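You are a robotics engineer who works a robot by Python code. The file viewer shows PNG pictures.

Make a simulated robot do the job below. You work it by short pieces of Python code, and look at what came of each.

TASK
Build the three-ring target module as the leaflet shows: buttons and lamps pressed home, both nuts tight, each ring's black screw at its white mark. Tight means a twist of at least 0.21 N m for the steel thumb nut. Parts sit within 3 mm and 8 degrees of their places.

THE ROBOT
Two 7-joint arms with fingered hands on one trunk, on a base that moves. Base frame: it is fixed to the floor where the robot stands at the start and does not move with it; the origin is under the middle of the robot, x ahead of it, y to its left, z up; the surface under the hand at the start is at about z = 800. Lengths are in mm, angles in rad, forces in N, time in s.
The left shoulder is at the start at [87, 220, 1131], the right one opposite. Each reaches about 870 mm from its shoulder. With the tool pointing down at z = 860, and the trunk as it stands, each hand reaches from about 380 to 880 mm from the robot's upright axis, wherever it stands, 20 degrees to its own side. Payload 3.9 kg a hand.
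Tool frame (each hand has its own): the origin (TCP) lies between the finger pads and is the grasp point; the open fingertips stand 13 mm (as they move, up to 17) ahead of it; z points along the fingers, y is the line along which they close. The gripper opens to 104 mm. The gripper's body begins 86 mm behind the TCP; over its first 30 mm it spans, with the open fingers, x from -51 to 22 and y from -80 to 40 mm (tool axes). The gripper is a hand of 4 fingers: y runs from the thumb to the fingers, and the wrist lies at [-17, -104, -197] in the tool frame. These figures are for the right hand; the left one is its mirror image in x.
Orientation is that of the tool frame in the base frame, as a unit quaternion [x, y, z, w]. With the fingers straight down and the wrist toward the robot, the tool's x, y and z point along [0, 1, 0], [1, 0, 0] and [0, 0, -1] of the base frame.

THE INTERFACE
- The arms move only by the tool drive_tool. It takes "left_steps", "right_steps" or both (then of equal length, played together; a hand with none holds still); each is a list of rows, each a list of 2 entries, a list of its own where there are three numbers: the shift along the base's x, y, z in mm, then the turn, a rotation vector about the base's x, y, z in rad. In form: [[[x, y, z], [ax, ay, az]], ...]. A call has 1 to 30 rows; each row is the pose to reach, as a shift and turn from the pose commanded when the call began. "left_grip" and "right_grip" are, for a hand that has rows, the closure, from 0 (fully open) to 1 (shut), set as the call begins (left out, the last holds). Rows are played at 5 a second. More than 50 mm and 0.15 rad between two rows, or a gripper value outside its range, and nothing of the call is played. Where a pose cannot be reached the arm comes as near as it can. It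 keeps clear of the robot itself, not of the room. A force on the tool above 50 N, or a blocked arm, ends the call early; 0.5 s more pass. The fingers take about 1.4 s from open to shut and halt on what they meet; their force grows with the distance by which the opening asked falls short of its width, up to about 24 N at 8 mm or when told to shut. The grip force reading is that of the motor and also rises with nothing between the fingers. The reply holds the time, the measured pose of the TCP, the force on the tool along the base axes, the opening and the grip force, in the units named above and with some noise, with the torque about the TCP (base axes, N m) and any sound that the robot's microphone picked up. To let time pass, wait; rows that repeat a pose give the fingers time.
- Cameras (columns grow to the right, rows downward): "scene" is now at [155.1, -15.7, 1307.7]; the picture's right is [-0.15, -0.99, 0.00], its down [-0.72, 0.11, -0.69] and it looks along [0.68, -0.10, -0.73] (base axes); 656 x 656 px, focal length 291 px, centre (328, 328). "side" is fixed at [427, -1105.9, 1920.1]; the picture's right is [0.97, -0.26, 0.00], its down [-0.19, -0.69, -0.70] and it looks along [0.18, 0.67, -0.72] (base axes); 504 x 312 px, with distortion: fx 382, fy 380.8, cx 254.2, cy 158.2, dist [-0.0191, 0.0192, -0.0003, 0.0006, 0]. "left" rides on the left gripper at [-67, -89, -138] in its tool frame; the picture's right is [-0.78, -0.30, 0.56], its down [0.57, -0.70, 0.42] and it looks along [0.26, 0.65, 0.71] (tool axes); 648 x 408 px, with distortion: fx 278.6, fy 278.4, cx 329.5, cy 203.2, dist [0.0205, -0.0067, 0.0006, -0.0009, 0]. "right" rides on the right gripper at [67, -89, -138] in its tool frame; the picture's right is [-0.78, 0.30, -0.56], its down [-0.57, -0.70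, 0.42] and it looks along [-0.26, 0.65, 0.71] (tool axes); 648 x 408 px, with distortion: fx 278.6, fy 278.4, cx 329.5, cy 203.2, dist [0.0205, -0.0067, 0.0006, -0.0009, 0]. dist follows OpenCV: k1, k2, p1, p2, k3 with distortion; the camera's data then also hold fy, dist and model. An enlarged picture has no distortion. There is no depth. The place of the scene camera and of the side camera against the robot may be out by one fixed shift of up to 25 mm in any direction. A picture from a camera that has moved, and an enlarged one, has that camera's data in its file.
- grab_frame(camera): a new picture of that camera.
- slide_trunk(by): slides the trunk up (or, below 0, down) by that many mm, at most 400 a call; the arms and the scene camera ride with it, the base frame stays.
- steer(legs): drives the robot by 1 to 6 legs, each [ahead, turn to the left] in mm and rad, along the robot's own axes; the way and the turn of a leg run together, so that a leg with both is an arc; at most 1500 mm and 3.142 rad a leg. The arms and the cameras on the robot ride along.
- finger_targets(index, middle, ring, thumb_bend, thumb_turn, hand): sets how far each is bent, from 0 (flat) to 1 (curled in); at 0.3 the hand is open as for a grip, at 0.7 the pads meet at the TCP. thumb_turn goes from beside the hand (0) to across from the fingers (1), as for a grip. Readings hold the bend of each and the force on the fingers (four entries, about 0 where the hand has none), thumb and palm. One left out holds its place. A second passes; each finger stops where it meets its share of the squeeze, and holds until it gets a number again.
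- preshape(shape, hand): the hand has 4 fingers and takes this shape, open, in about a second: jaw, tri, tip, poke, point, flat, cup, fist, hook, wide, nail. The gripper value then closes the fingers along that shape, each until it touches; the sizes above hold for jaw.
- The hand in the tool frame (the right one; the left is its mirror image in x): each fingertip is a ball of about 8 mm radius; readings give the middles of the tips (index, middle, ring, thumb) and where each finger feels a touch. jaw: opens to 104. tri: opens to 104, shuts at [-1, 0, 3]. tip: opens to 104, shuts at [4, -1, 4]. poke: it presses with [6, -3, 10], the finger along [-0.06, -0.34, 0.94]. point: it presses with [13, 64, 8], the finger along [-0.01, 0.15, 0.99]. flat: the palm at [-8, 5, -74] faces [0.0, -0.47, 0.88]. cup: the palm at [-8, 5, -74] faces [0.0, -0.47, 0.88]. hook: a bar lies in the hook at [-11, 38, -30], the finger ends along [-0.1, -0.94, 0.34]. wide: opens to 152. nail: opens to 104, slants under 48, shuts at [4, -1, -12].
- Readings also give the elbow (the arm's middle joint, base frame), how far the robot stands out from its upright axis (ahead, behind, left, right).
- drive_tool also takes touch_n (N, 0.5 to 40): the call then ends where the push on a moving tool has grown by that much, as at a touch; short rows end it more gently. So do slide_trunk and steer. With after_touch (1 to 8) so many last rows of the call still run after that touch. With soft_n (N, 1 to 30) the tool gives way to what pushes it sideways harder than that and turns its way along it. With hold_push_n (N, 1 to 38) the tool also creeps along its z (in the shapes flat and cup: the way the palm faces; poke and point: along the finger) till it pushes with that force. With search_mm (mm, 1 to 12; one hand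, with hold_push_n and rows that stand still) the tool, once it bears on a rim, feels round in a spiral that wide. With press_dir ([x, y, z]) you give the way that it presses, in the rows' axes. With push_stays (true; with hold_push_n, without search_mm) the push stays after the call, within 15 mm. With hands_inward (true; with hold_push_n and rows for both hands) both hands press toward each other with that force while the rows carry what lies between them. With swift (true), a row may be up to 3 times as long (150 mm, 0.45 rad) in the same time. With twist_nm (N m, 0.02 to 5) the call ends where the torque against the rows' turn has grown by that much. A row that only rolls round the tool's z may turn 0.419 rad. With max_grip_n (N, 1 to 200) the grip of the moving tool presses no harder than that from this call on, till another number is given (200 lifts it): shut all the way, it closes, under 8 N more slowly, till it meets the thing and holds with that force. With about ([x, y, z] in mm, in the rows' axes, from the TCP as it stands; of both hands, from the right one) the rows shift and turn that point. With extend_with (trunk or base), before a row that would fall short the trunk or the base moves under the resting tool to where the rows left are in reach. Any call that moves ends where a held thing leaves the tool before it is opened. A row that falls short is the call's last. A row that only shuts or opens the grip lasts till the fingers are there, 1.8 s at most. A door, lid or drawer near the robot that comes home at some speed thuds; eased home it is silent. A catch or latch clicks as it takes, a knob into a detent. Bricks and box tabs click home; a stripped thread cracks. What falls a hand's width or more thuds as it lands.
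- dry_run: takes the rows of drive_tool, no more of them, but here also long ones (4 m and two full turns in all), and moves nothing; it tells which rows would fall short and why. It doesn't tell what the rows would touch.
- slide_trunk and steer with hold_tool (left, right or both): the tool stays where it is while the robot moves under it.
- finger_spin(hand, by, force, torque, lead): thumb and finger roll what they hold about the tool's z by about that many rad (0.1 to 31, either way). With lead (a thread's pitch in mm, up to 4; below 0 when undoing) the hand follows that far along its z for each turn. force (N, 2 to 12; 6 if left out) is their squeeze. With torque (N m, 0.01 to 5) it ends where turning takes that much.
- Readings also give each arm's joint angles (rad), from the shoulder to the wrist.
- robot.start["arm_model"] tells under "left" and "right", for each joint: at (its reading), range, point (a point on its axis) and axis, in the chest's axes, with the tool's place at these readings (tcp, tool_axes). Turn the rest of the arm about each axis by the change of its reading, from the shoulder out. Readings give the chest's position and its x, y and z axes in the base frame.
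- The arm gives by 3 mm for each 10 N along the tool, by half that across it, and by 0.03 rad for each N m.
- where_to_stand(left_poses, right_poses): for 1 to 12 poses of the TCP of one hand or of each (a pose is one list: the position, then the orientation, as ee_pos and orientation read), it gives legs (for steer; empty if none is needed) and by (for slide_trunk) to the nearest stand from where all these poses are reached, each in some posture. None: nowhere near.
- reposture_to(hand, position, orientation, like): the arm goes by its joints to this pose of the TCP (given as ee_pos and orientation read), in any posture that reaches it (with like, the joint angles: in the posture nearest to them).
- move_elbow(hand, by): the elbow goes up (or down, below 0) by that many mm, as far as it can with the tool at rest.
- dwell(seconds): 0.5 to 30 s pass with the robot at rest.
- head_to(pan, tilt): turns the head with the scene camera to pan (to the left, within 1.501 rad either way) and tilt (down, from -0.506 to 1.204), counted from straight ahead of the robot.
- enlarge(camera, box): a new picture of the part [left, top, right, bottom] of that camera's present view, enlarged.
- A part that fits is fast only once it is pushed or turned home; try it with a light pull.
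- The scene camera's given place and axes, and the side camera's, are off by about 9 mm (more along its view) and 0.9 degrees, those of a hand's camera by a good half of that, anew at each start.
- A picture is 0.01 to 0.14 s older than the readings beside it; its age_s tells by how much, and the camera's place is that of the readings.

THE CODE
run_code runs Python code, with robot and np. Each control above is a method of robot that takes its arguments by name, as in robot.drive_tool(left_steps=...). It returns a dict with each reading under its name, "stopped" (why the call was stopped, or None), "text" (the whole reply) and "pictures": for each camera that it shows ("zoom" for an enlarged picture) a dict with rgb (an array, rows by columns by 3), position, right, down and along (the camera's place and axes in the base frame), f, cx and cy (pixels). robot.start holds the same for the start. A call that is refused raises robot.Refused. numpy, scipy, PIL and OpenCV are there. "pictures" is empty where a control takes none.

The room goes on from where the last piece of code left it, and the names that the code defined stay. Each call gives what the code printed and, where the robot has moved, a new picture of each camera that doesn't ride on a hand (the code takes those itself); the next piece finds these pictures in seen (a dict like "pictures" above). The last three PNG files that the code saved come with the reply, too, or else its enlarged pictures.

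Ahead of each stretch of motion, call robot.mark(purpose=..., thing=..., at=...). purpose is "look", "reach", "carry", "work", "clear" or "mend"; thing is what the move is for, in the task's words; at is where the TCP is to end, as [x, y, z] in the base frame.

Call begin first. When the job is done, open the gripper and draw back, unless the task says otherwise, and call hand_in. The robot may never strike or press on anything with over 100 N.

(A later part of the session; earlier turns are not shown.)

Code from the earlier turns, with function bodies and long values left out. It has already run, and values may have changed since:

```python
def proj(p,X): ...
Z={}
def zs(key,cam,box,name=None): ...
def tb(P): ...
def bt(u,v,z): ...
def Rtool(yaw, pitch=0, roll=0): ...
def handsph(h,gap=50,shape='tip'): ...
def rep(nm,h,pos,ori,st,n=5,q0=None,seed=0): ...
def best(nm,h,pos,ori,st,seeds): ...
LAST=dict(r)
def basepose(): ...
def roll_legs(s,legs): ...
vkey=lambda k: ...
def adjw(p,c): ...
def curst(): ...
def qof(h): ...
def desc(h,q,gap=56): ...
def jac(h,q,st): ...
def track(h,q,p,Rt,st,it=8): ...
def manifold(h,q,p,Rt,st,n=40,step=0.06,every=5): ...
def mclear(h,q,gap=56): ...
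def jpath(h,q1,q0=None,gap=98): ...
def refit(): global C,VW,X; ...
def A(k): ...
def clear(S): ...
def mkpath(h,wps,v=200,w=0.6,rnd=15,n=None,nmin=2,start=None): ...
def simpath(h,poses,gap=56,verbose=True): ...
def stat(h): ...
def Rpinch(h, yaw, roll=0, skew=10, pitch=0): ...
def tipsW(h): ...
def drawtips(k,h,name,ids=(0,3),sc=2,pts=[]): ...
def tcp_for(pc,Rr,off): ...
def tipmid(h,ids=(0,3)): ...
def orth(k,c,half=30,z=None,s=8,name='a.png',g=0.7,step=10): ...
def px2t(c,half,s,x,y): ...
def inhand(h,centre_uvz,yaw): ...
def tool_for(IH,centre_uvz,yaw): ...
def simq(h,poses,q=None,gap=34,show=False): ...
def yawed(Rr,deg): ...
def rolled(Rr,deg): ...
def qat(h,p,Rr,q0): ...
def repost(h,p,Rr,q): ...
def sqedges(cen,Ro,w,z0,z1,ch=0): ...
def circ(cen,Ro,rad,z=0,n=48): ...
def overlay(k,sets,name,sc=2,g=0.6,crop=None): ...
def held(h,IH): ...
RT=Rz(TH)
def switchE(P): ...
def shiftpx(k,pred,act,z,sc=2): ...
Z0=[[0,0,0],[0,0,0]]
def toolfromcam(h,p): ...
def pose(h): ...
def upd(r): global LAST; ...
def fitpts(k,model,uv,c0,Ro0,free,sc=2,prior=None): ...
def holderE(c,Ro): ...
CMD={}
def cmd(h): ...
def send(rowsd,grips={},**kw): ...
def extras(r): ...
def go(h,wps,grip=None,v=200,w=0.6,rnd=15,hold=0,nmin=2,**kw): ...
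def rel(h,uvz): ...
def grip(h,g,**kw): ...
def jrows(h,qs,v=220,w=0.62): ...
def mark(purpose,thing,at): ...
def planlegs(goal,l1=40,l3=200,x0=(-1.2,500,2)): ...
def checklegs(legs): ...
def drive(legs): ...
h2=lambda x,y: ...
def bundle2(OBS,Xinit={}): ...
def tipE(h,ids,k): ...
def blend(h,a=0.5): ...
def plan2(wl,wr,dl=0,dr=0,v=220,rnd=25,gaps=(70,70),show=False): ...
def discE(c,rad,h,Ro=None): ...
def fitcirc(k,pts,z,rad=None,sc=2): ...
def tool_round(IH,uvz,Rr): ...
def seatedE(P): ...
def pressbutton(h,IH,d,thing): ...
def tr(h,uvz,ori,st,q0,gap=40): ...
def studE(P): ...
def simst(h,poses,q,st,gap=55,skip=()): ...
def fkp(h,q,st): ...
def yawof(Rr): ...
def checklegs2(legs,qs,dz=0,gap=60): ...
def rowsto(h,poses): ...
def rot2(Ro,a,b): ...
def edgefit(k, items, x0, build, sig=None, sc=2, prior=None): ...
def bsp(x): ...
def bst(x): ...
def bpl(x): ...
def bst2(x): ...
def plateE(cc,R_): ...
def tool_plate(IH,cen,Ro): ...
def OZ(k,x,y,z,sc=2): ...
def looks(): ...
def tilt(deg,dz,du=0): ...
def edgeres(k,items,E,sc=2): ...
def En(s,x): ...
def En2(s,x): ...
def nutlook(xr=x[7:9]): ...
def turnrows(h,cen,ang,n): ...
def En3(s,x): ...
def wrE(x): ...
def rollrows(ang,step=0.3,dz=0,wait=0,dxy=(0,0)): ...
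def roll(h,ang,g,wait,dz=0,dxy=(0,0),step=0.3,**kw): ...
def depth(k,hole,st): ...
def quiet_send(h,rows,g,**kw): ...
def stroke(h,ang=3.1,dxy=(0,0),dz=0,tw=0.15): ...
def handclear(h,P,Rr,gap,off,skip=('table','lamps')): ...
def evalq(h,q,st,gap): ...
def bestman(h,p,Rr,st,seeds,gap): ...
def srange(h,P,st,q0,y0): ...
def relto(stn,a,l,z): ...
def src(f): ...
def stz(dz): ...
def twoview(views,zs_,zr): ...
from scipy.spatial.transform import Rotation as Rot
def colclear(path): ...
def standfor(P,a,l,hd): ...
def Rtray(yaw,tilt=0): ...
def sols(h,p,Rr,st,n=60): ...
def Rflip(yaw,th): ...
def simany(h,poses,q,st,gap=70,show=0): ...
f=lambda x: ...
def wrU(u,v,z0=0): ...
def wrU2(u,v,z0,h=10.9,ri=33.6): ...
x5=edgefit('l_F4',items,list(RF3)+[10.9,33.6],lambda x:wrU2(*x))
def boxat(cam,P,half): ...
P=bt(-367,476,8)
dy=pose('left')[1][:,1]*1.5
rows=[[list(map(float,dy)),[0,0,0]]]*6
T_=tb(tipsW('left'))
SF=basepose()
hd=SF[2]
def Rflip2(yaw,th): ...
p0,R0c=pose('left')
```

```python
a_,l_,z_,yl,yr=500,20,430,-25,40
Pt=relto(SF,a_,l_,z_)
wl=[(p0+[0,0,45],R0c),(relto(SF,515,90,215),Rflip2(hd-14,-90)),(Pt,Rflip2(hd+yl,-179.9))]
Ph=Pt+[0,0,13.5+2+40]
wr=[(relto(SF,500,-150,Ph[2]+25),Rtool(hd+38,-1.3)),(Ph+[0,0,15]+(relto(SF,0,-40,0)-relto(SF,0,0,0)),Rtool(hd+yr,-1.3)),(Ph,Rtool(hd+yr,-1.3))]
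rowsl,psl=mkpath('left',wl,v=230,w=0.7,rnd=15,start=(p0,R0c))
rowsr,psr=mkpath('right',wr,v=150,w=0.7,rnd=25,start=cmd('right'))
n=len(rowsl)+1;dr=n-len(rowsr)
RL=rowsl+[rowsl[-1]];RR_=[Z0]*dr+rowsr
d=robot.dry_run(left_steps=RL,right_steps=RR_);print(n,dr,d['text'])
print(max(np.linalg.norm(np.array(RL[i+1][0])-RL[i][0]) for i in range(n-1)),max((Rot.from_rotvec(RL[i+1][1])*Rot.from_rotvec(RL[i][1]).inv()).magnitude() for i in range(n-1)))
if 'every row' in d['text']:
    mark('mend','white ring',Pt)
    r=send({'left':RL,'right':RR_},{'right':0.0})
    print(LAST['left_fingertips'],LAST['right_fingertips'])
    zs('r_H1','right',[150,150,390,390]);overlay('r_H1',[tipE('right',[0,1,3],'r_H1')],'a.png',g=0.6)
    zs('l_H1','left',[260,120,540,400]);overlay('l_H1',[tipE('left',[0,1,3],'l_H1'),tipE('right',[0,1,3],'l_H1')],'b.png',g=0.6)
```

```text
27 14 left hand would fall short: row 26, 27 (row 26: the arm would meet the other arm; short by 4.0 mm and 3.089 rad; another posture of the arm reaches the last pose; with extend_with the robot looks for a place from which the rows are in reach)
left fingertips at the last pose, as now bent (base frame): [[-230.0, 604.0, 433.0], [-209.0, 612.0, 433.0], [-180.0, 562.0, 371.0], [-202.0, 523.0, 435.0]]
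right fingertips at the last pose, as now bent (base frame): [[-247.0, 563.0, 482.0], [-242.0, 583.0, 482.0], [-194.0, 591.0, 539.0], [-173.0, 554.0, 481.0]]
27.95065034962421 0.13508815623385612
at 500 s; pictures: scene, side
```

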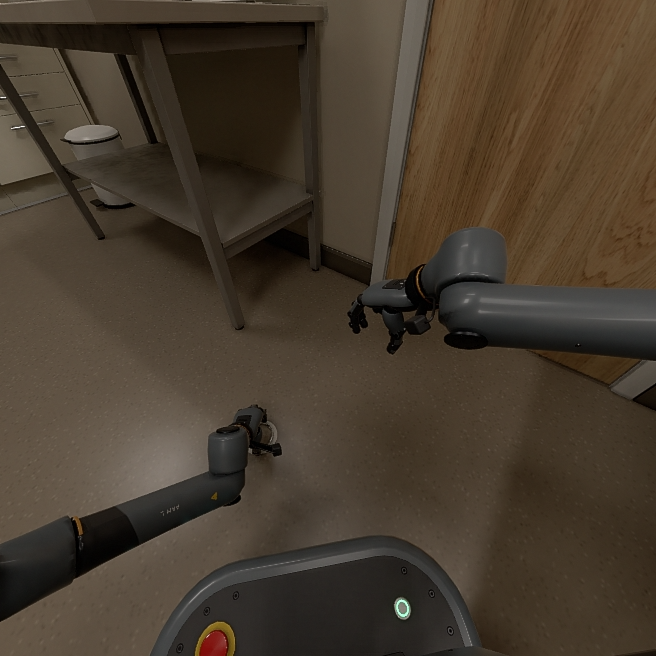

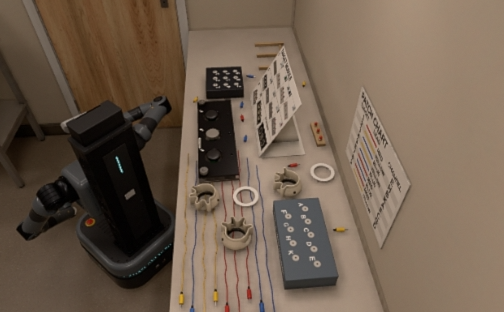

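```python
def unwrap(rows):
    out=[];prev=np.zeros(3)
    for p_,w in rows:
        w=np.array(w);m=np.linalg.norm(w)
        if m>1e-6:
            w2=w*(1-2*np.pi/m)
            if np.linalg.norm(w2-prev)<np.linalg.norm(w-prev): w=w2
        prev=w;out.append([p_,[float(a) for a in w]])
    return out
RL=unwrap(rowsl+[rowsl[-1]]);print(np.linalg.norm(RL[-1][1]))
d=robot.dry_run(left_steps=RL,right_steps=RR_);print(d['text'])
ex=[[list(np.array(RR_[-1][0])+[0,0,-dz]),RR_[-1][1]] for dz in(20,35,42)]
d=robot.dry_run(left_steps=RL+[RL[-1]]*3,right_steps=RR_+ex,);print(d['text'])
```

```text
3.1422816679613637
every row is in reach
left fingertips at the last pose, as now bent (base frame): [[-230.0, 604.0, 433.0], [-209.0, 612.0, 433.0], [-180.0, 562.0, 371.0], [-202.0, 523.0, 435.0]]
right fingertips at the last pose, as now bent (base frame): [[-247.0, 563.0, 482.0], [-242.0, 583.0, 482.0], [-194.0, 591.0, 539.0], [-173.0, 554.0, 481.0]]
every row is in reach
left fingertips at the last pose, as now bent (base frame): [[-230.0, 604.0, 433.0], [-209.0, 612.0, 433.0], [-180.0, 562.0, 371.0], [-202.0, 523.0, 435.0]]
right fingertips at the last pose, as now bent (base frame): [[-247.0, 563.0, 440.0], [-242.0, 583.0, 440.0], [-194.0, 591.0, 497.0], [-173.0, 554.0, 439.0]]
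at 500 s; pictures: scene, side
```

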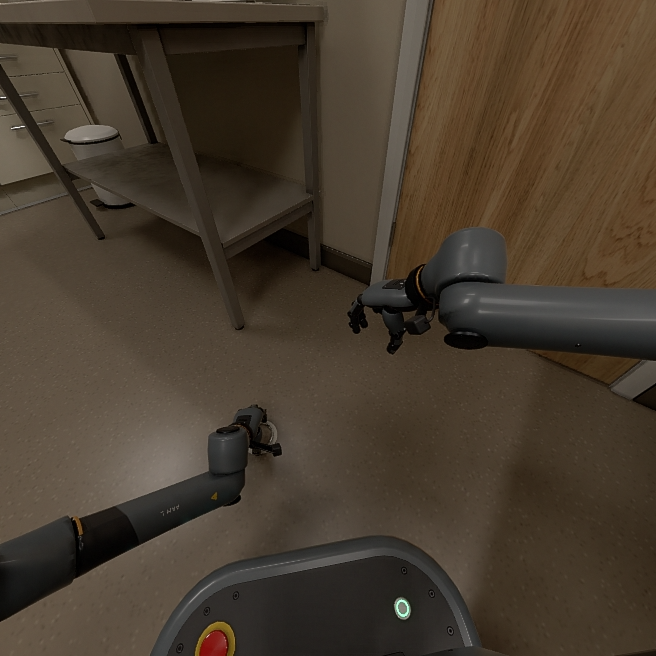

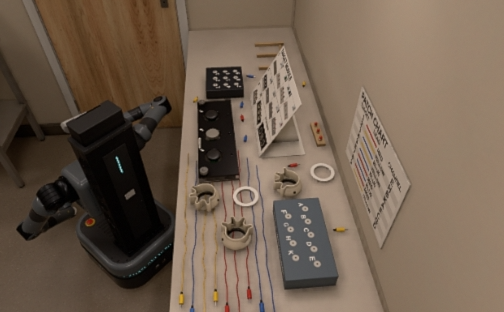

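```python
wl=[(p0+[0,0,45],R0c),(relto(SF,515,90,215),Rflip2(hd-14,-90)),(Pt,Rflip2(hd+yl,-179.3))]
rowsl,psl=mkpath('left',wl,v=230,w=0.7,rnd=15,start=(p0,R0c))
RL=unwrap(rowsl+[rowsl[-1]]);RR_=[Z0]*(len(RL)-len(rowsr))+rowsr;print(len(RL),np.linalg.norm(RL[-1][1]))
d=robot.dry_run(left_steps=RL,right_steps=RR_)
if 'every row' in d['text']:
    mark('mend','white ring',Pt)
    r=send({'left':RL,'right':RR_},{'right':0.0})
    print(LAST['left_fingertips'],LAST['right_fingertips'])
    zs('r_H1','right',[150,150,390,390]);overlay('r_H1',[tipE('right',[0,1,3],'r_H1')],'a.png',g=0.6)
    zs('l_H1','left',[260,120,540,400]);overlay('l_H1',[tipE('left',[0,1,3],'l_H1'),tipE('right',[0,1,3],'l_H1')],'b.png',g=0.6)
```

```text
27 3.1319811751268816
left t 505.7 stopped None tcp [-293.74  525.9   431.83] yaw 109.5 F [0.4, -0.4, 0.3] T [0.02, 0.0, -0.01] gap 68.4 gf 8.0 [5.2, 1.9, 0.0, 0.0, 7.3, 0.1]
  q [ 0.41  0.46 -1.22  1.59  1.    1.32  2.4 ] ] arm table 0 620 hand top 0 818 own 122 elb [-301.  109.  376.]
  off cmd [0.85 0.34 1.83] [-0.48 -0.22  0.19]
right t 505.7 stopped None tcp [-295.49  523.61  486.73] yaw 174.4 F [-0.4, -0.3, 1.0] T [0.01, 0.02, 0.0] gap 104.1 gf 0.1 [0.0, 0.0, 0.1, 0.0, 0.0, 0.0]
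  q [ 1.28  1.   -1.09  2.26  1.09 -1.19  0.9 ] ] arm table 0 251 hand top 6 674 own 161 elb [126. 688. 629.]
  off cmd [-0.89 -1.94  1.23] [ 0.18 -0.01  0.12]
   left_touch : [[-9.1, 36.7, 3.7], [9.0, 37.4, 5.1], None, [-0.3, -36.2, 3.8]]
   stops so far : 1
[[-11.1, 42.1, 4.5], [10.5, 42.4, 4.1], [30.2, -3.7, -63.8], [-0.6, -42.1, 3.6]] [[11.9, 58.4, 3.1], [-10.6, 60.5, 3.9], [-30.3, -6.5, -54.5], [1.3, -59.7, 0.4]]
at 506 s; pictures: scene, side, a.png, b.png
```

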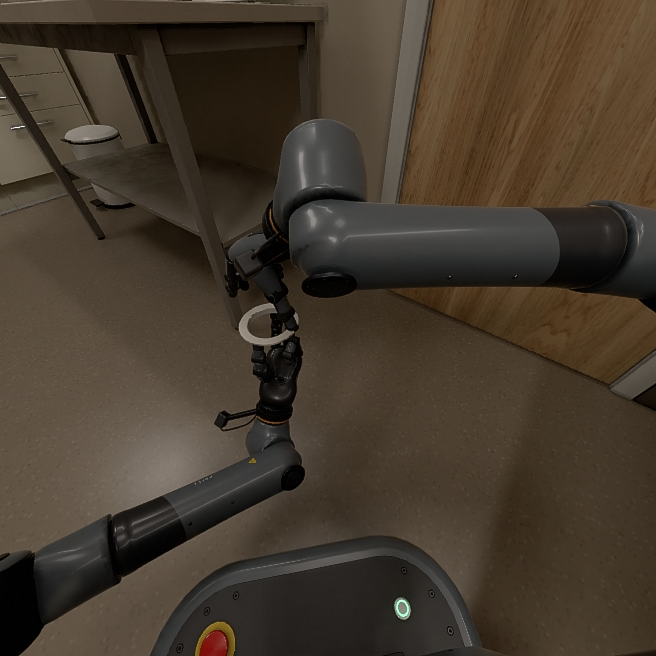

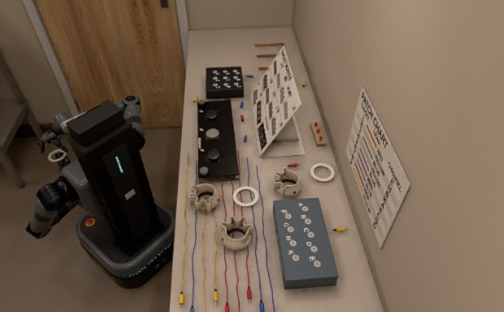

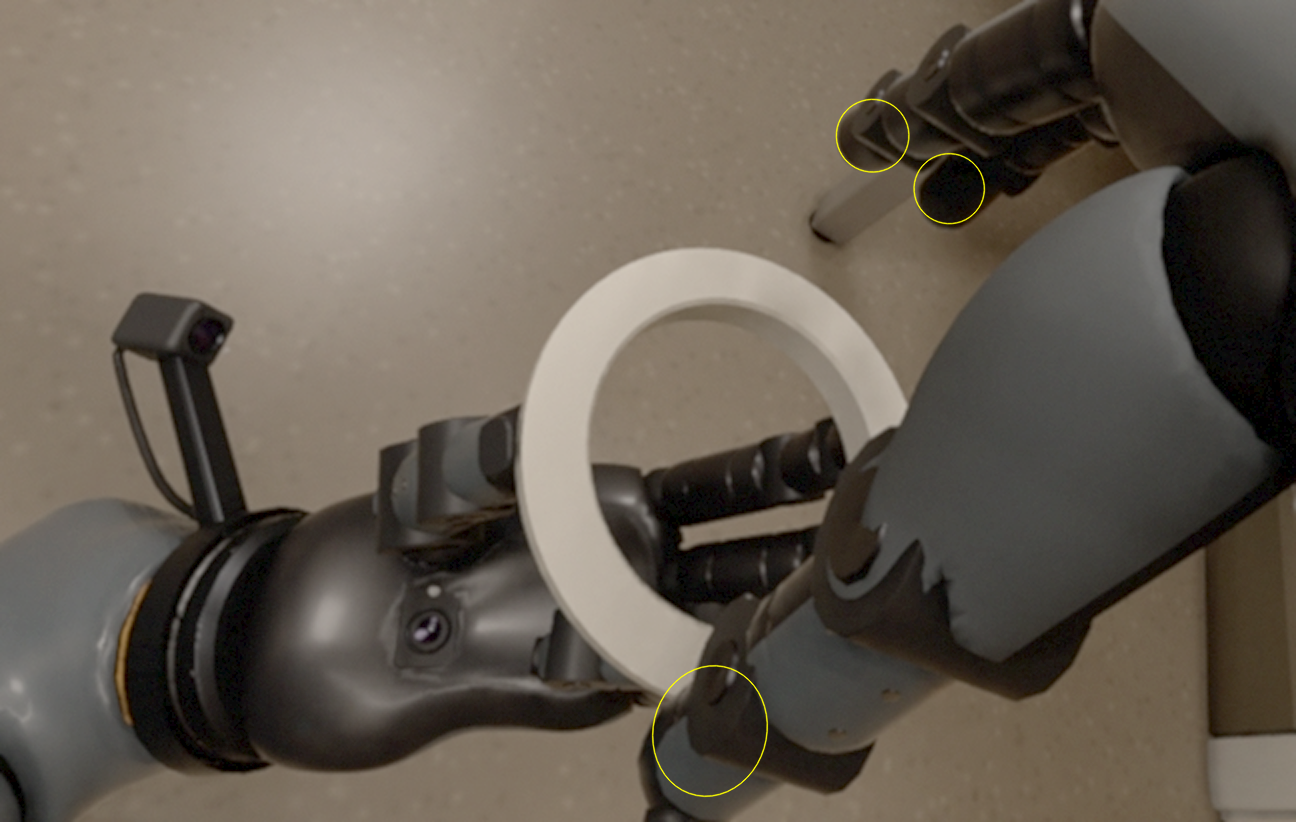

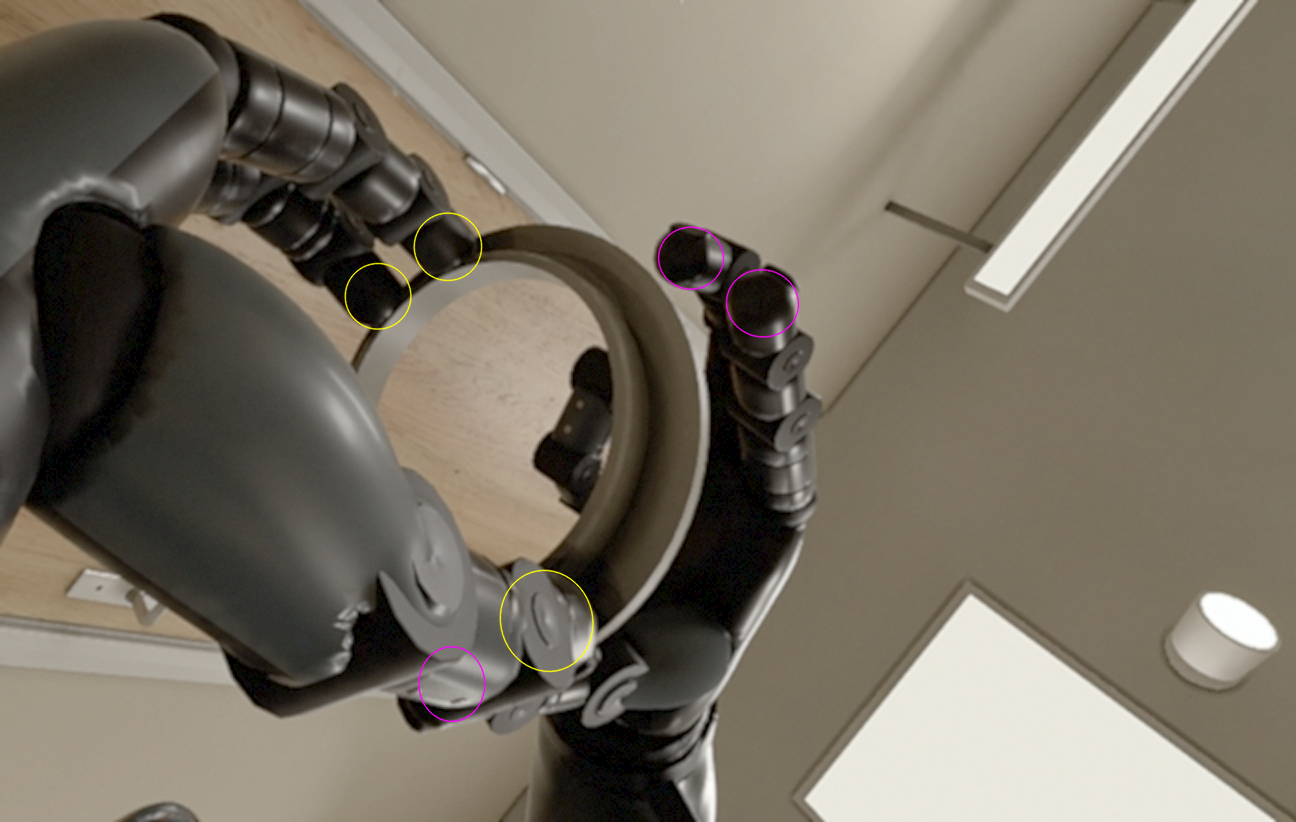

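```python
pL,RLm=pose('left');Cg=pL+RLm@[0,0,14.8];print(tb(Cg))
def ringE(c,Ro):
    return dict(o=circ(c,Ro,47,0,96),ob=circ(c,Ro,47,-3,96),i=circ(c,Ro,34.8,0,96),ic=circ(c,Ro,33.8,-1,96),ib=circ(c,Ro,33.8,-10.3,96),sb=circ(c,Ro,36.7,-10.3,96),st=circ(c,Ro,36.7,-3,96))
zs('r_H2','right',boxat('right',Cg,75));overlay('r_H2',[list(ringE(Cg,RT).values())[:3]],'a.png',g=0.7)
zs('l_H2','left',[290,180,440,330]);overlay('l_H2',[],'b.png',g=0.55)
zs('sc_H2','scene',boxat('scene',Cg,42));overlay('sc_H2',[],'c.png',g=0.7)
```

```text
[-293.76  526.39  446.63]
right [298.99 280.84]
scene [274.95 326.97]
at 506 s; pictures: a.png, b.png, c.png
```

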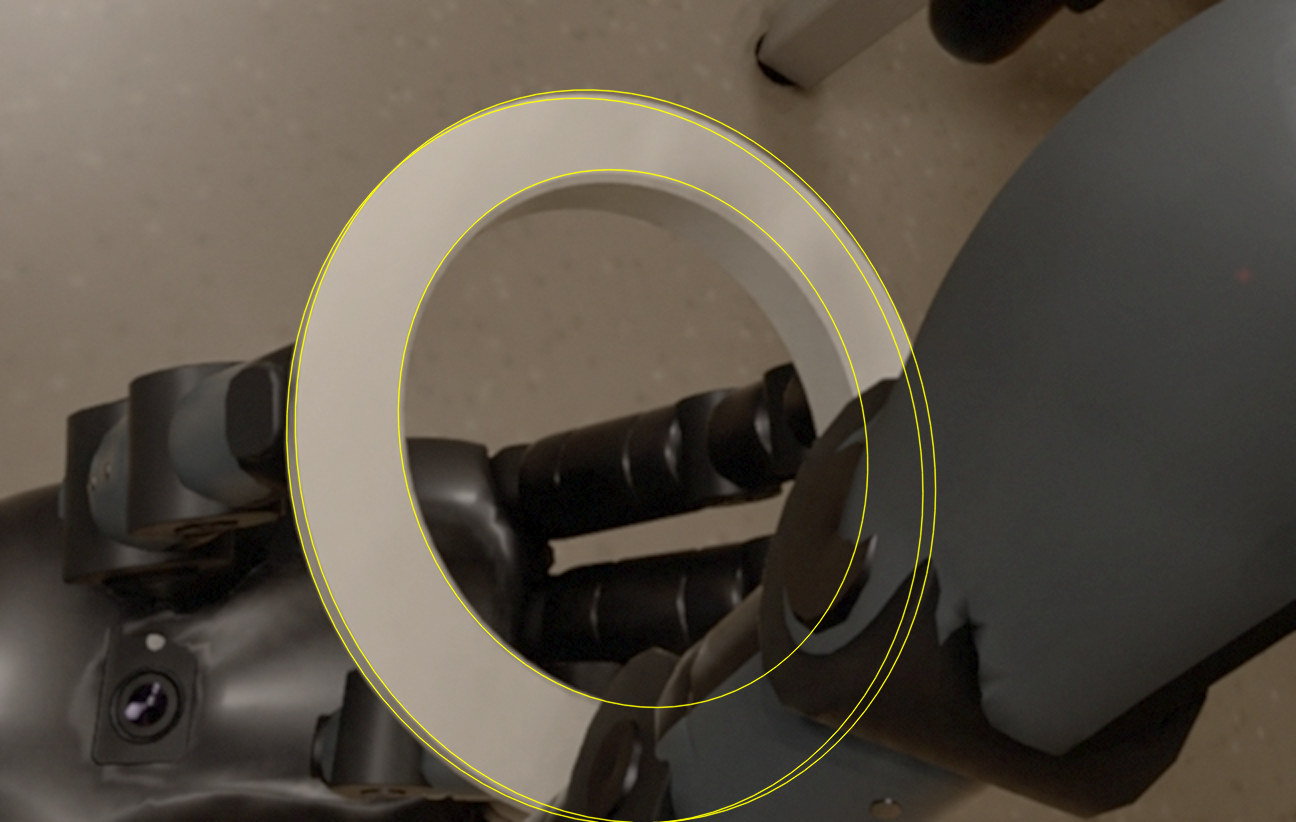

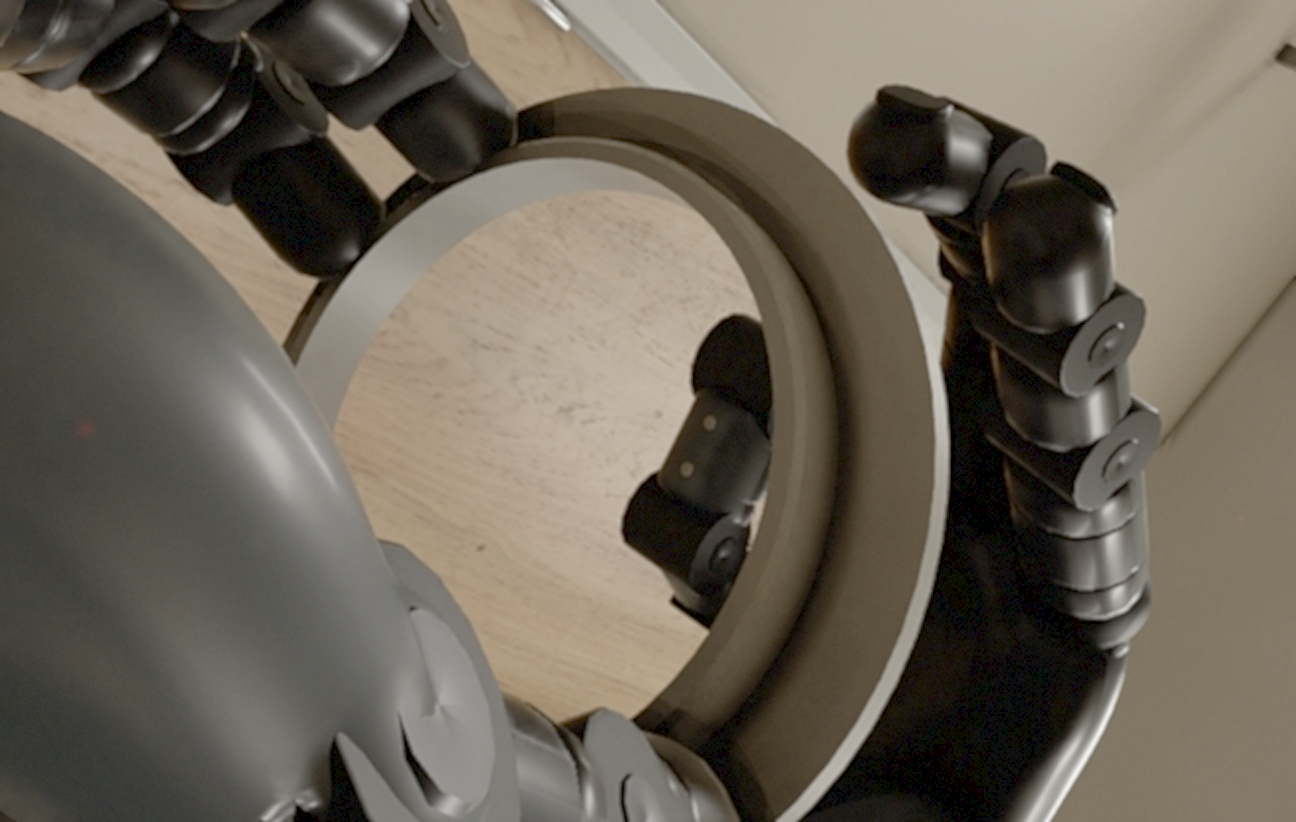

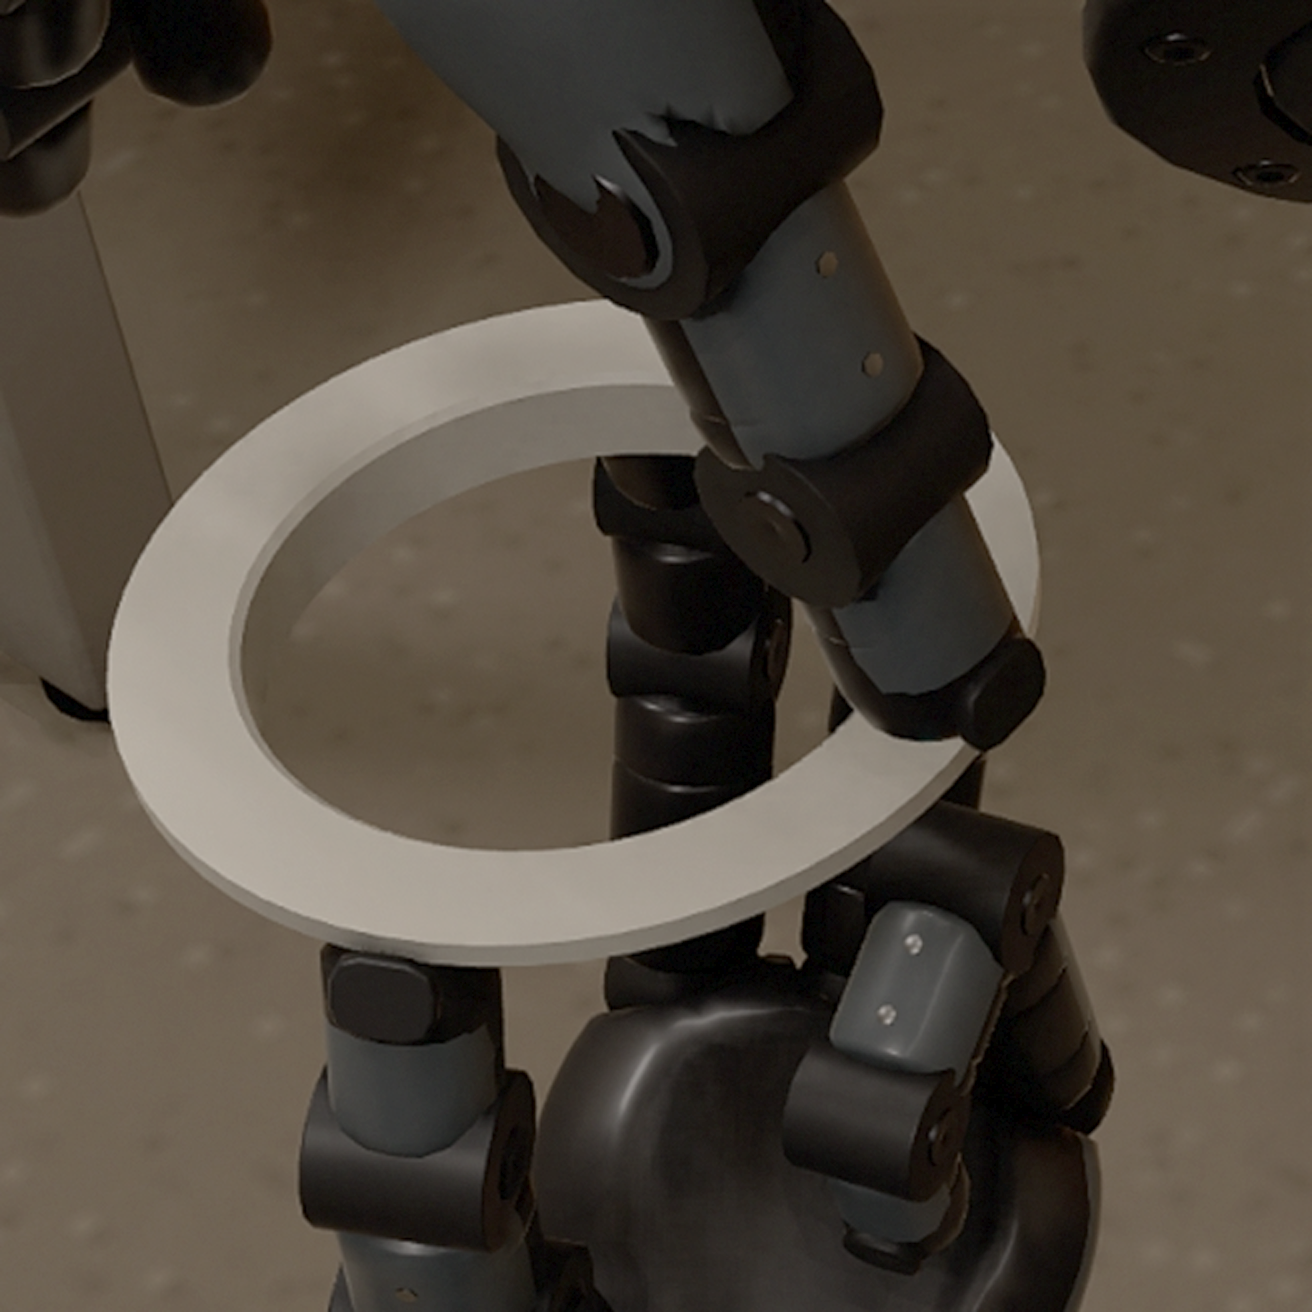

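```python
def ring5(x):
    Ro=Rot.from_rotvec(bt(*np.radians([x[3],x[4],0]))).as_matrix()@RT
    return ringE(bt(*x[:3]),Ro)
x0=list(tb(Cg))+[0,0]
itR=[('o',[(910,345),(860,252),(790,175),(700,118),(600,94),(500,103),(420,148)]),('ob',[(293,400),(297,520),(330,630),(400,730),(500,800),(310,290),(350,215)]),('ic',[(500,215),(560,188),(620,183),(700,207),(770,262),(820,335),(845,400)]),('i',[(404,420),(415,510),(460,600),(530,668),(595,700)])]
print(edgefit('r_H2',itR,x0,ring5))
itS=[('o',[(600,300),(480,320),(360,362),(250,430),(160,525),(112,630),(108,700),(1038,560),(1020,490)]),('ob',[(200,880),(300,935),(420,962),(540,965),(680,945),(800,900),(900,835)]),
     ('ic',[(670,386),(560,390),(450,418),(350,473),(275,555),(242,640)]),('ib',[(690,455),(600,457),(500,478),(400,525)]),('i',[(300,790),(380,833),(500,851),(620,840),(740,795),(830,735)])]
print(edgefit('sc_H2',itS,x0,ring5))
itL=[('ob',[(520,110),(580,92),(650,88),(740,108),(820,165),(880,240),(920,340),(936,450),(925,570),(890,670),(840,755)]),('o',[(946,400),(946,510),(920,630),(870,735),(810,810)]),
     ('ib',[(298,370),(350,275),(420,205),(500,167),(580,158),(650,178),(720,235),(762,320),(774,420),(760,520),(725,600),(670,685)])]
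print(edgefit('l_H2',itL,x0,ring5))
print(tb(tipsW('left')),tb(tipsW('right')))
```

```text
rms px 2.77
[-292.35  525.97  448.59   -1.17   -1.74]
rms px 2.19
[-307.87  527.59  447.61   -0.09   -2.19]
rms px 2.66
[-294.43  524.63  442.59   -0.01   -1.57]
[[-318.24  562.03  435.11]
 [-297.97  569.49  434.49]
 [-263.96  530.35  367.88]
 [-280.29  486.14  436.77]] [[-354.83  517.51  484.95]
 [-354.73  540.11  484.27]
 [-284.8   552.84  541.15]
 [-236.22  516.47  484.93]]
at 506 s; pictures: none, as the robot has not moved
```

```python
blend('right',0.5)
pc,Rc_=cmd('right');pm=pose('right')[0]
Pn=pm+bt(2.7,3.3,-39.7);Rn_=Rtool(hd+yr,0.2)
r=go('right',[(Pn+[0,0,16],Rn_),(Pn,Rn_)],v=90,rnd=6,touch_n=2)
print(tb(tipsW('left')),tb(tipsW('right')))
zs('sc_H3','scene',boxat('scene',Cg,48));overlay('sc_H3',[],'c.png',g=0.7)
zs('r_H3','right',[190,130,410,350]);overlay('r_H3',[list(ring5([-293.3,526,447.5,-0.4,-1.8]).values())[:3],tipE('right',[0,1,3],'r_H3')],'a.png',g=0.7)
zs('l_H3','left',[280,170,500,360]);overlay('l_H3',[tipE('right',[0,1,3],'l_H3')],'b.png',g=0.55)
```

```text
right t 507.6 stopped None tcp [-292.32  527.94  446.17] yaw 174.3 F [-0.3, 0.0, 0.2] T [-0.03, 0.02, 0.03] gap 104.1 gf 0.0 [0.0, 0.0, 0.0, 0.0, 0.0, 0.0]
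  q [ 1.21  0.99 -1.15  2.25  1.01 -1.15  0.89] ] arm table 0 253 hand top 6 680 own 180 elb [129. 687. 610.]
  off cmd [ 0.46  1.03 -0.86] [0.06 0.07 0.05]
   left_touch : [[-8.7, 37.0, 3.5], [9.8, 37.7, 4.4], None, [-0.4, -36.3, 4.3]]
   stops so far : 1
[[-318.23  562.09  434.93]
 [-297.96  569.55  434.28]
 [-264.01  530.38  367.66]
 [-278.99  487.08  436.36]] [[-351.61  521.89  442.94]
 [-351.47  544.49  442.15]
 [-282.97  557.42  500.7 ]
 [-233.05  520.73  445.89]]
scene [274.93 326.95]
at 508 s; pictures: scene, side, c.png, a.png, b.png
```

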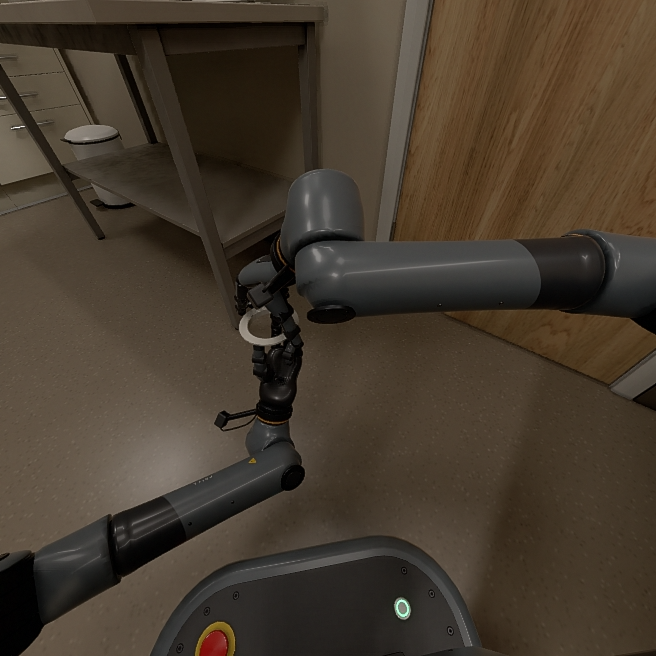

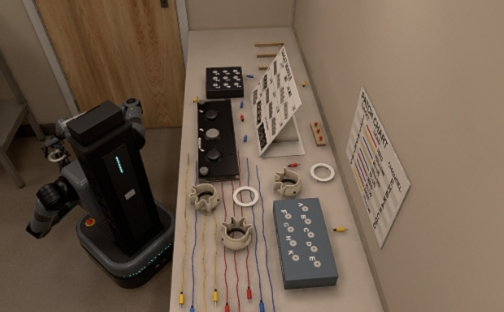

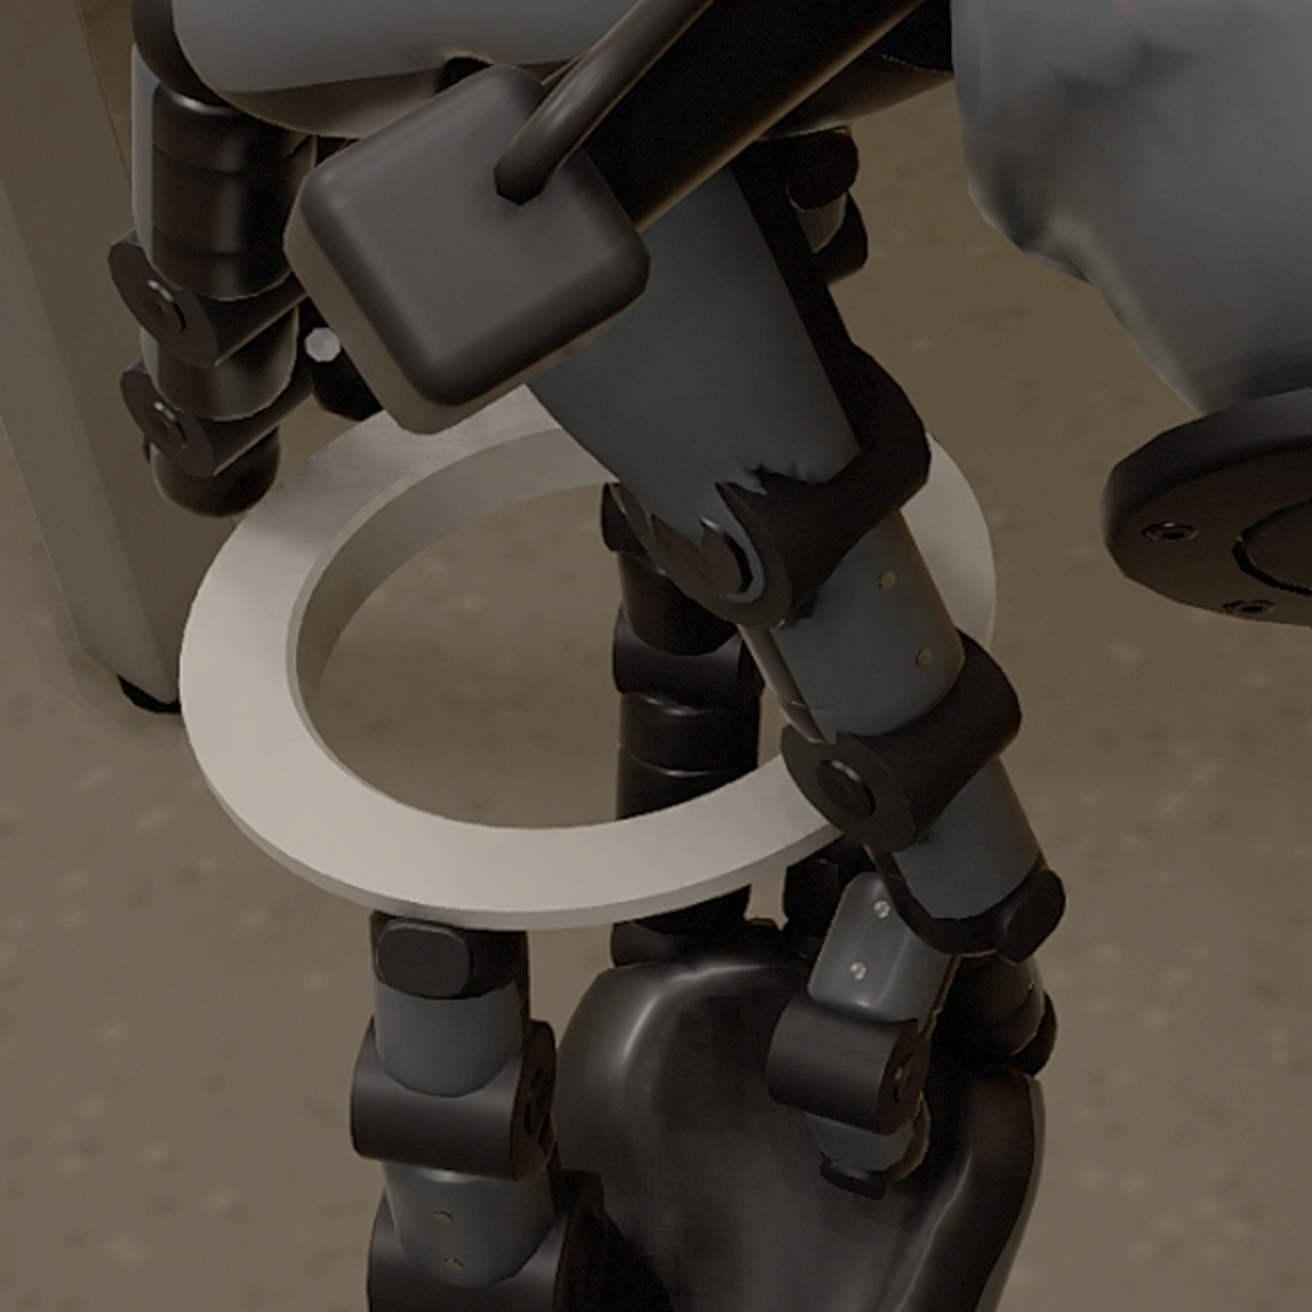

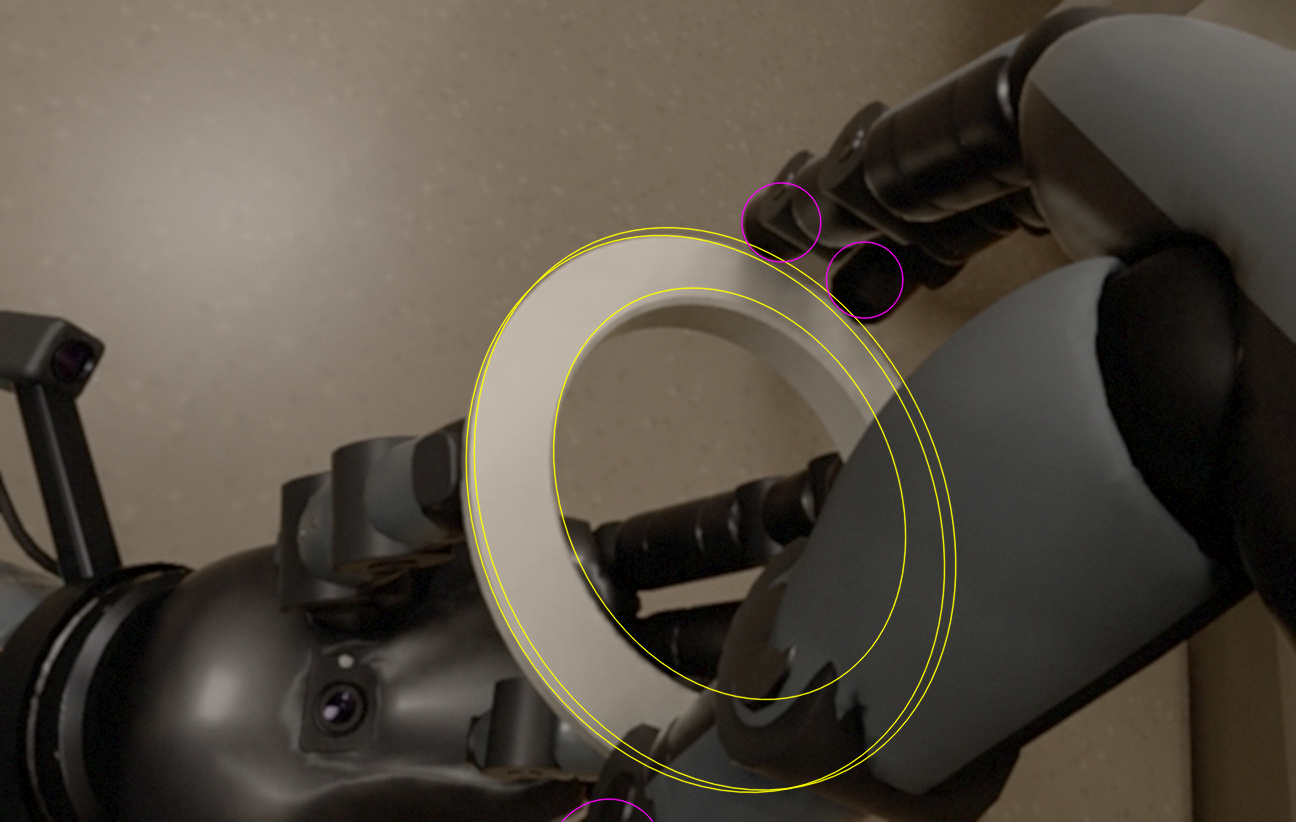

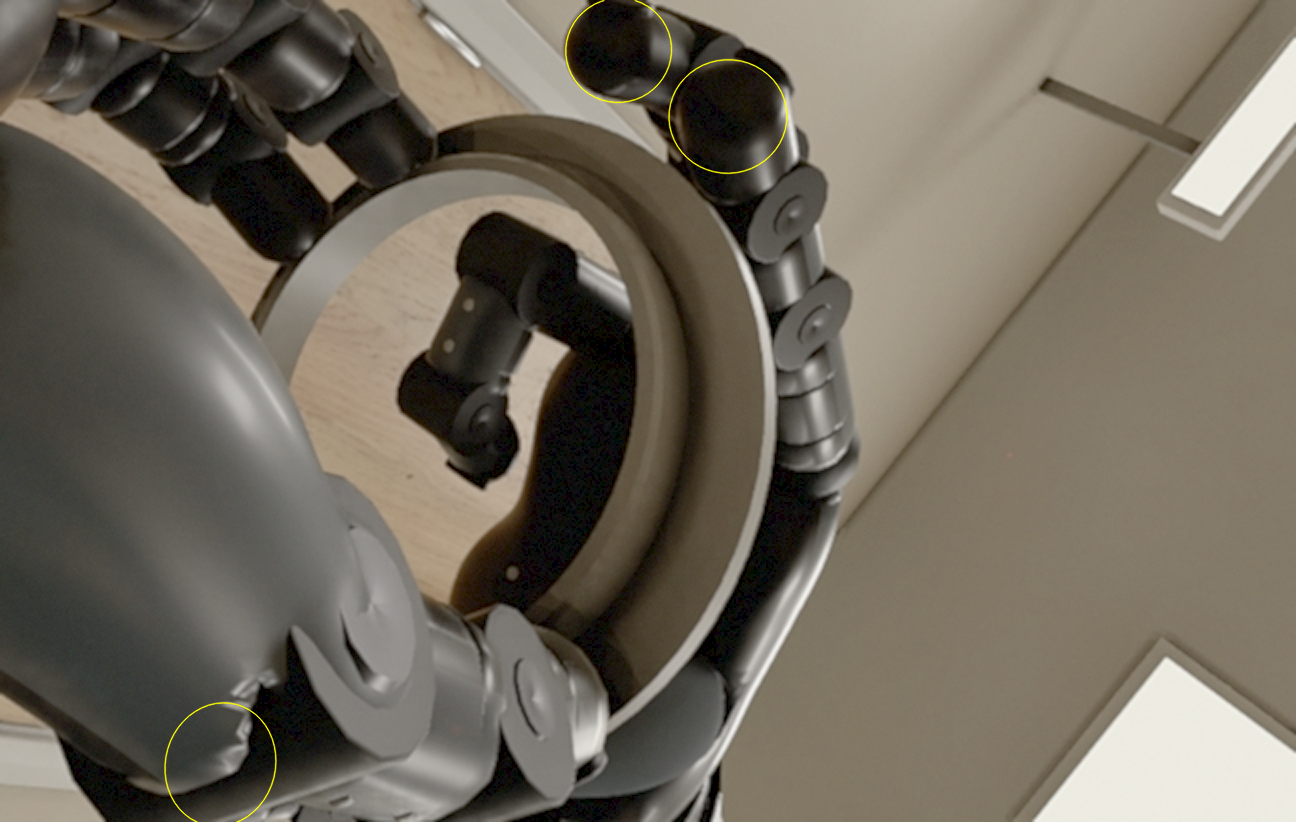

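```python
rows=[[list(map(float,bt(-0.3,-1.6,0.6))),[0,0,0]]]*7
r=send({'right':rows},{'right':1},max_grip_n=9)
print(LAST['right_fingertips']);stat('left')
zs('r_H4','right',[190,130,410,350]);overlay('r_H4',[tipE('right',[0,1,3],'r_H4')],'a.png',g=0.7)
```

```text
right t 509.2 stopped None tcp [-293.39  527.46  448.06] yaw 174.3 F [-0.4, -0.6, 0.2] T [-0.02, -0.02, -0.01] gap 88.4 gf 8.7 [4.9, 4.7, 0.0, 0.0, 8.7, 0.0]
  q [ 1.22  0.98 -1.15  2.25  1.01 -1.16  0.9 ] ] arm table 0 254 hand top 6 679 own 179 elb [128. 687. 610.]
  off cmd [-0.3   2.15  0.43] [0.18 0.17 0.05]
   left_mean force : [0.61, -0.14, -0.15]
   left_touch : [[-9.3, 37.0, 3.8], [9.6, 38.3, 6.0], None, [0.8, -36.4, 3.8]]
   right_mean force : [-0.6, 0.35, 0.01]
   right_touch : [[11.3, 46.6, 2.2], [-10.4, 47.1, 4.1], None, [-0.2, -45.1, 1.1]]
   stops so far : 1
[[12.5, 52.4, 4.2], [-11.2, 52.4, 3.9], [-29.7, -7.5, -60.5], [-0.1, -52.8, 3.4]]
left t 509.2 stopped None tcp [-293.53  525.98  431.75] yaw 109.5 F [0.5, 0.0, -1.0] T [0.0, 0.03, 0.03] gap 68.3 gf 8.0 [4.6, 2.4, 0.0, 0.0, 7.2, 0.1]
  q [ 0.41  0.46 -1.22  1.59  1.    1.32  2.4 ] ] arm table 0 620 hand top 0 818 own 122 elb [-301.  109.  376.]
at 509 s; pictures: scene, side, a.png
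```

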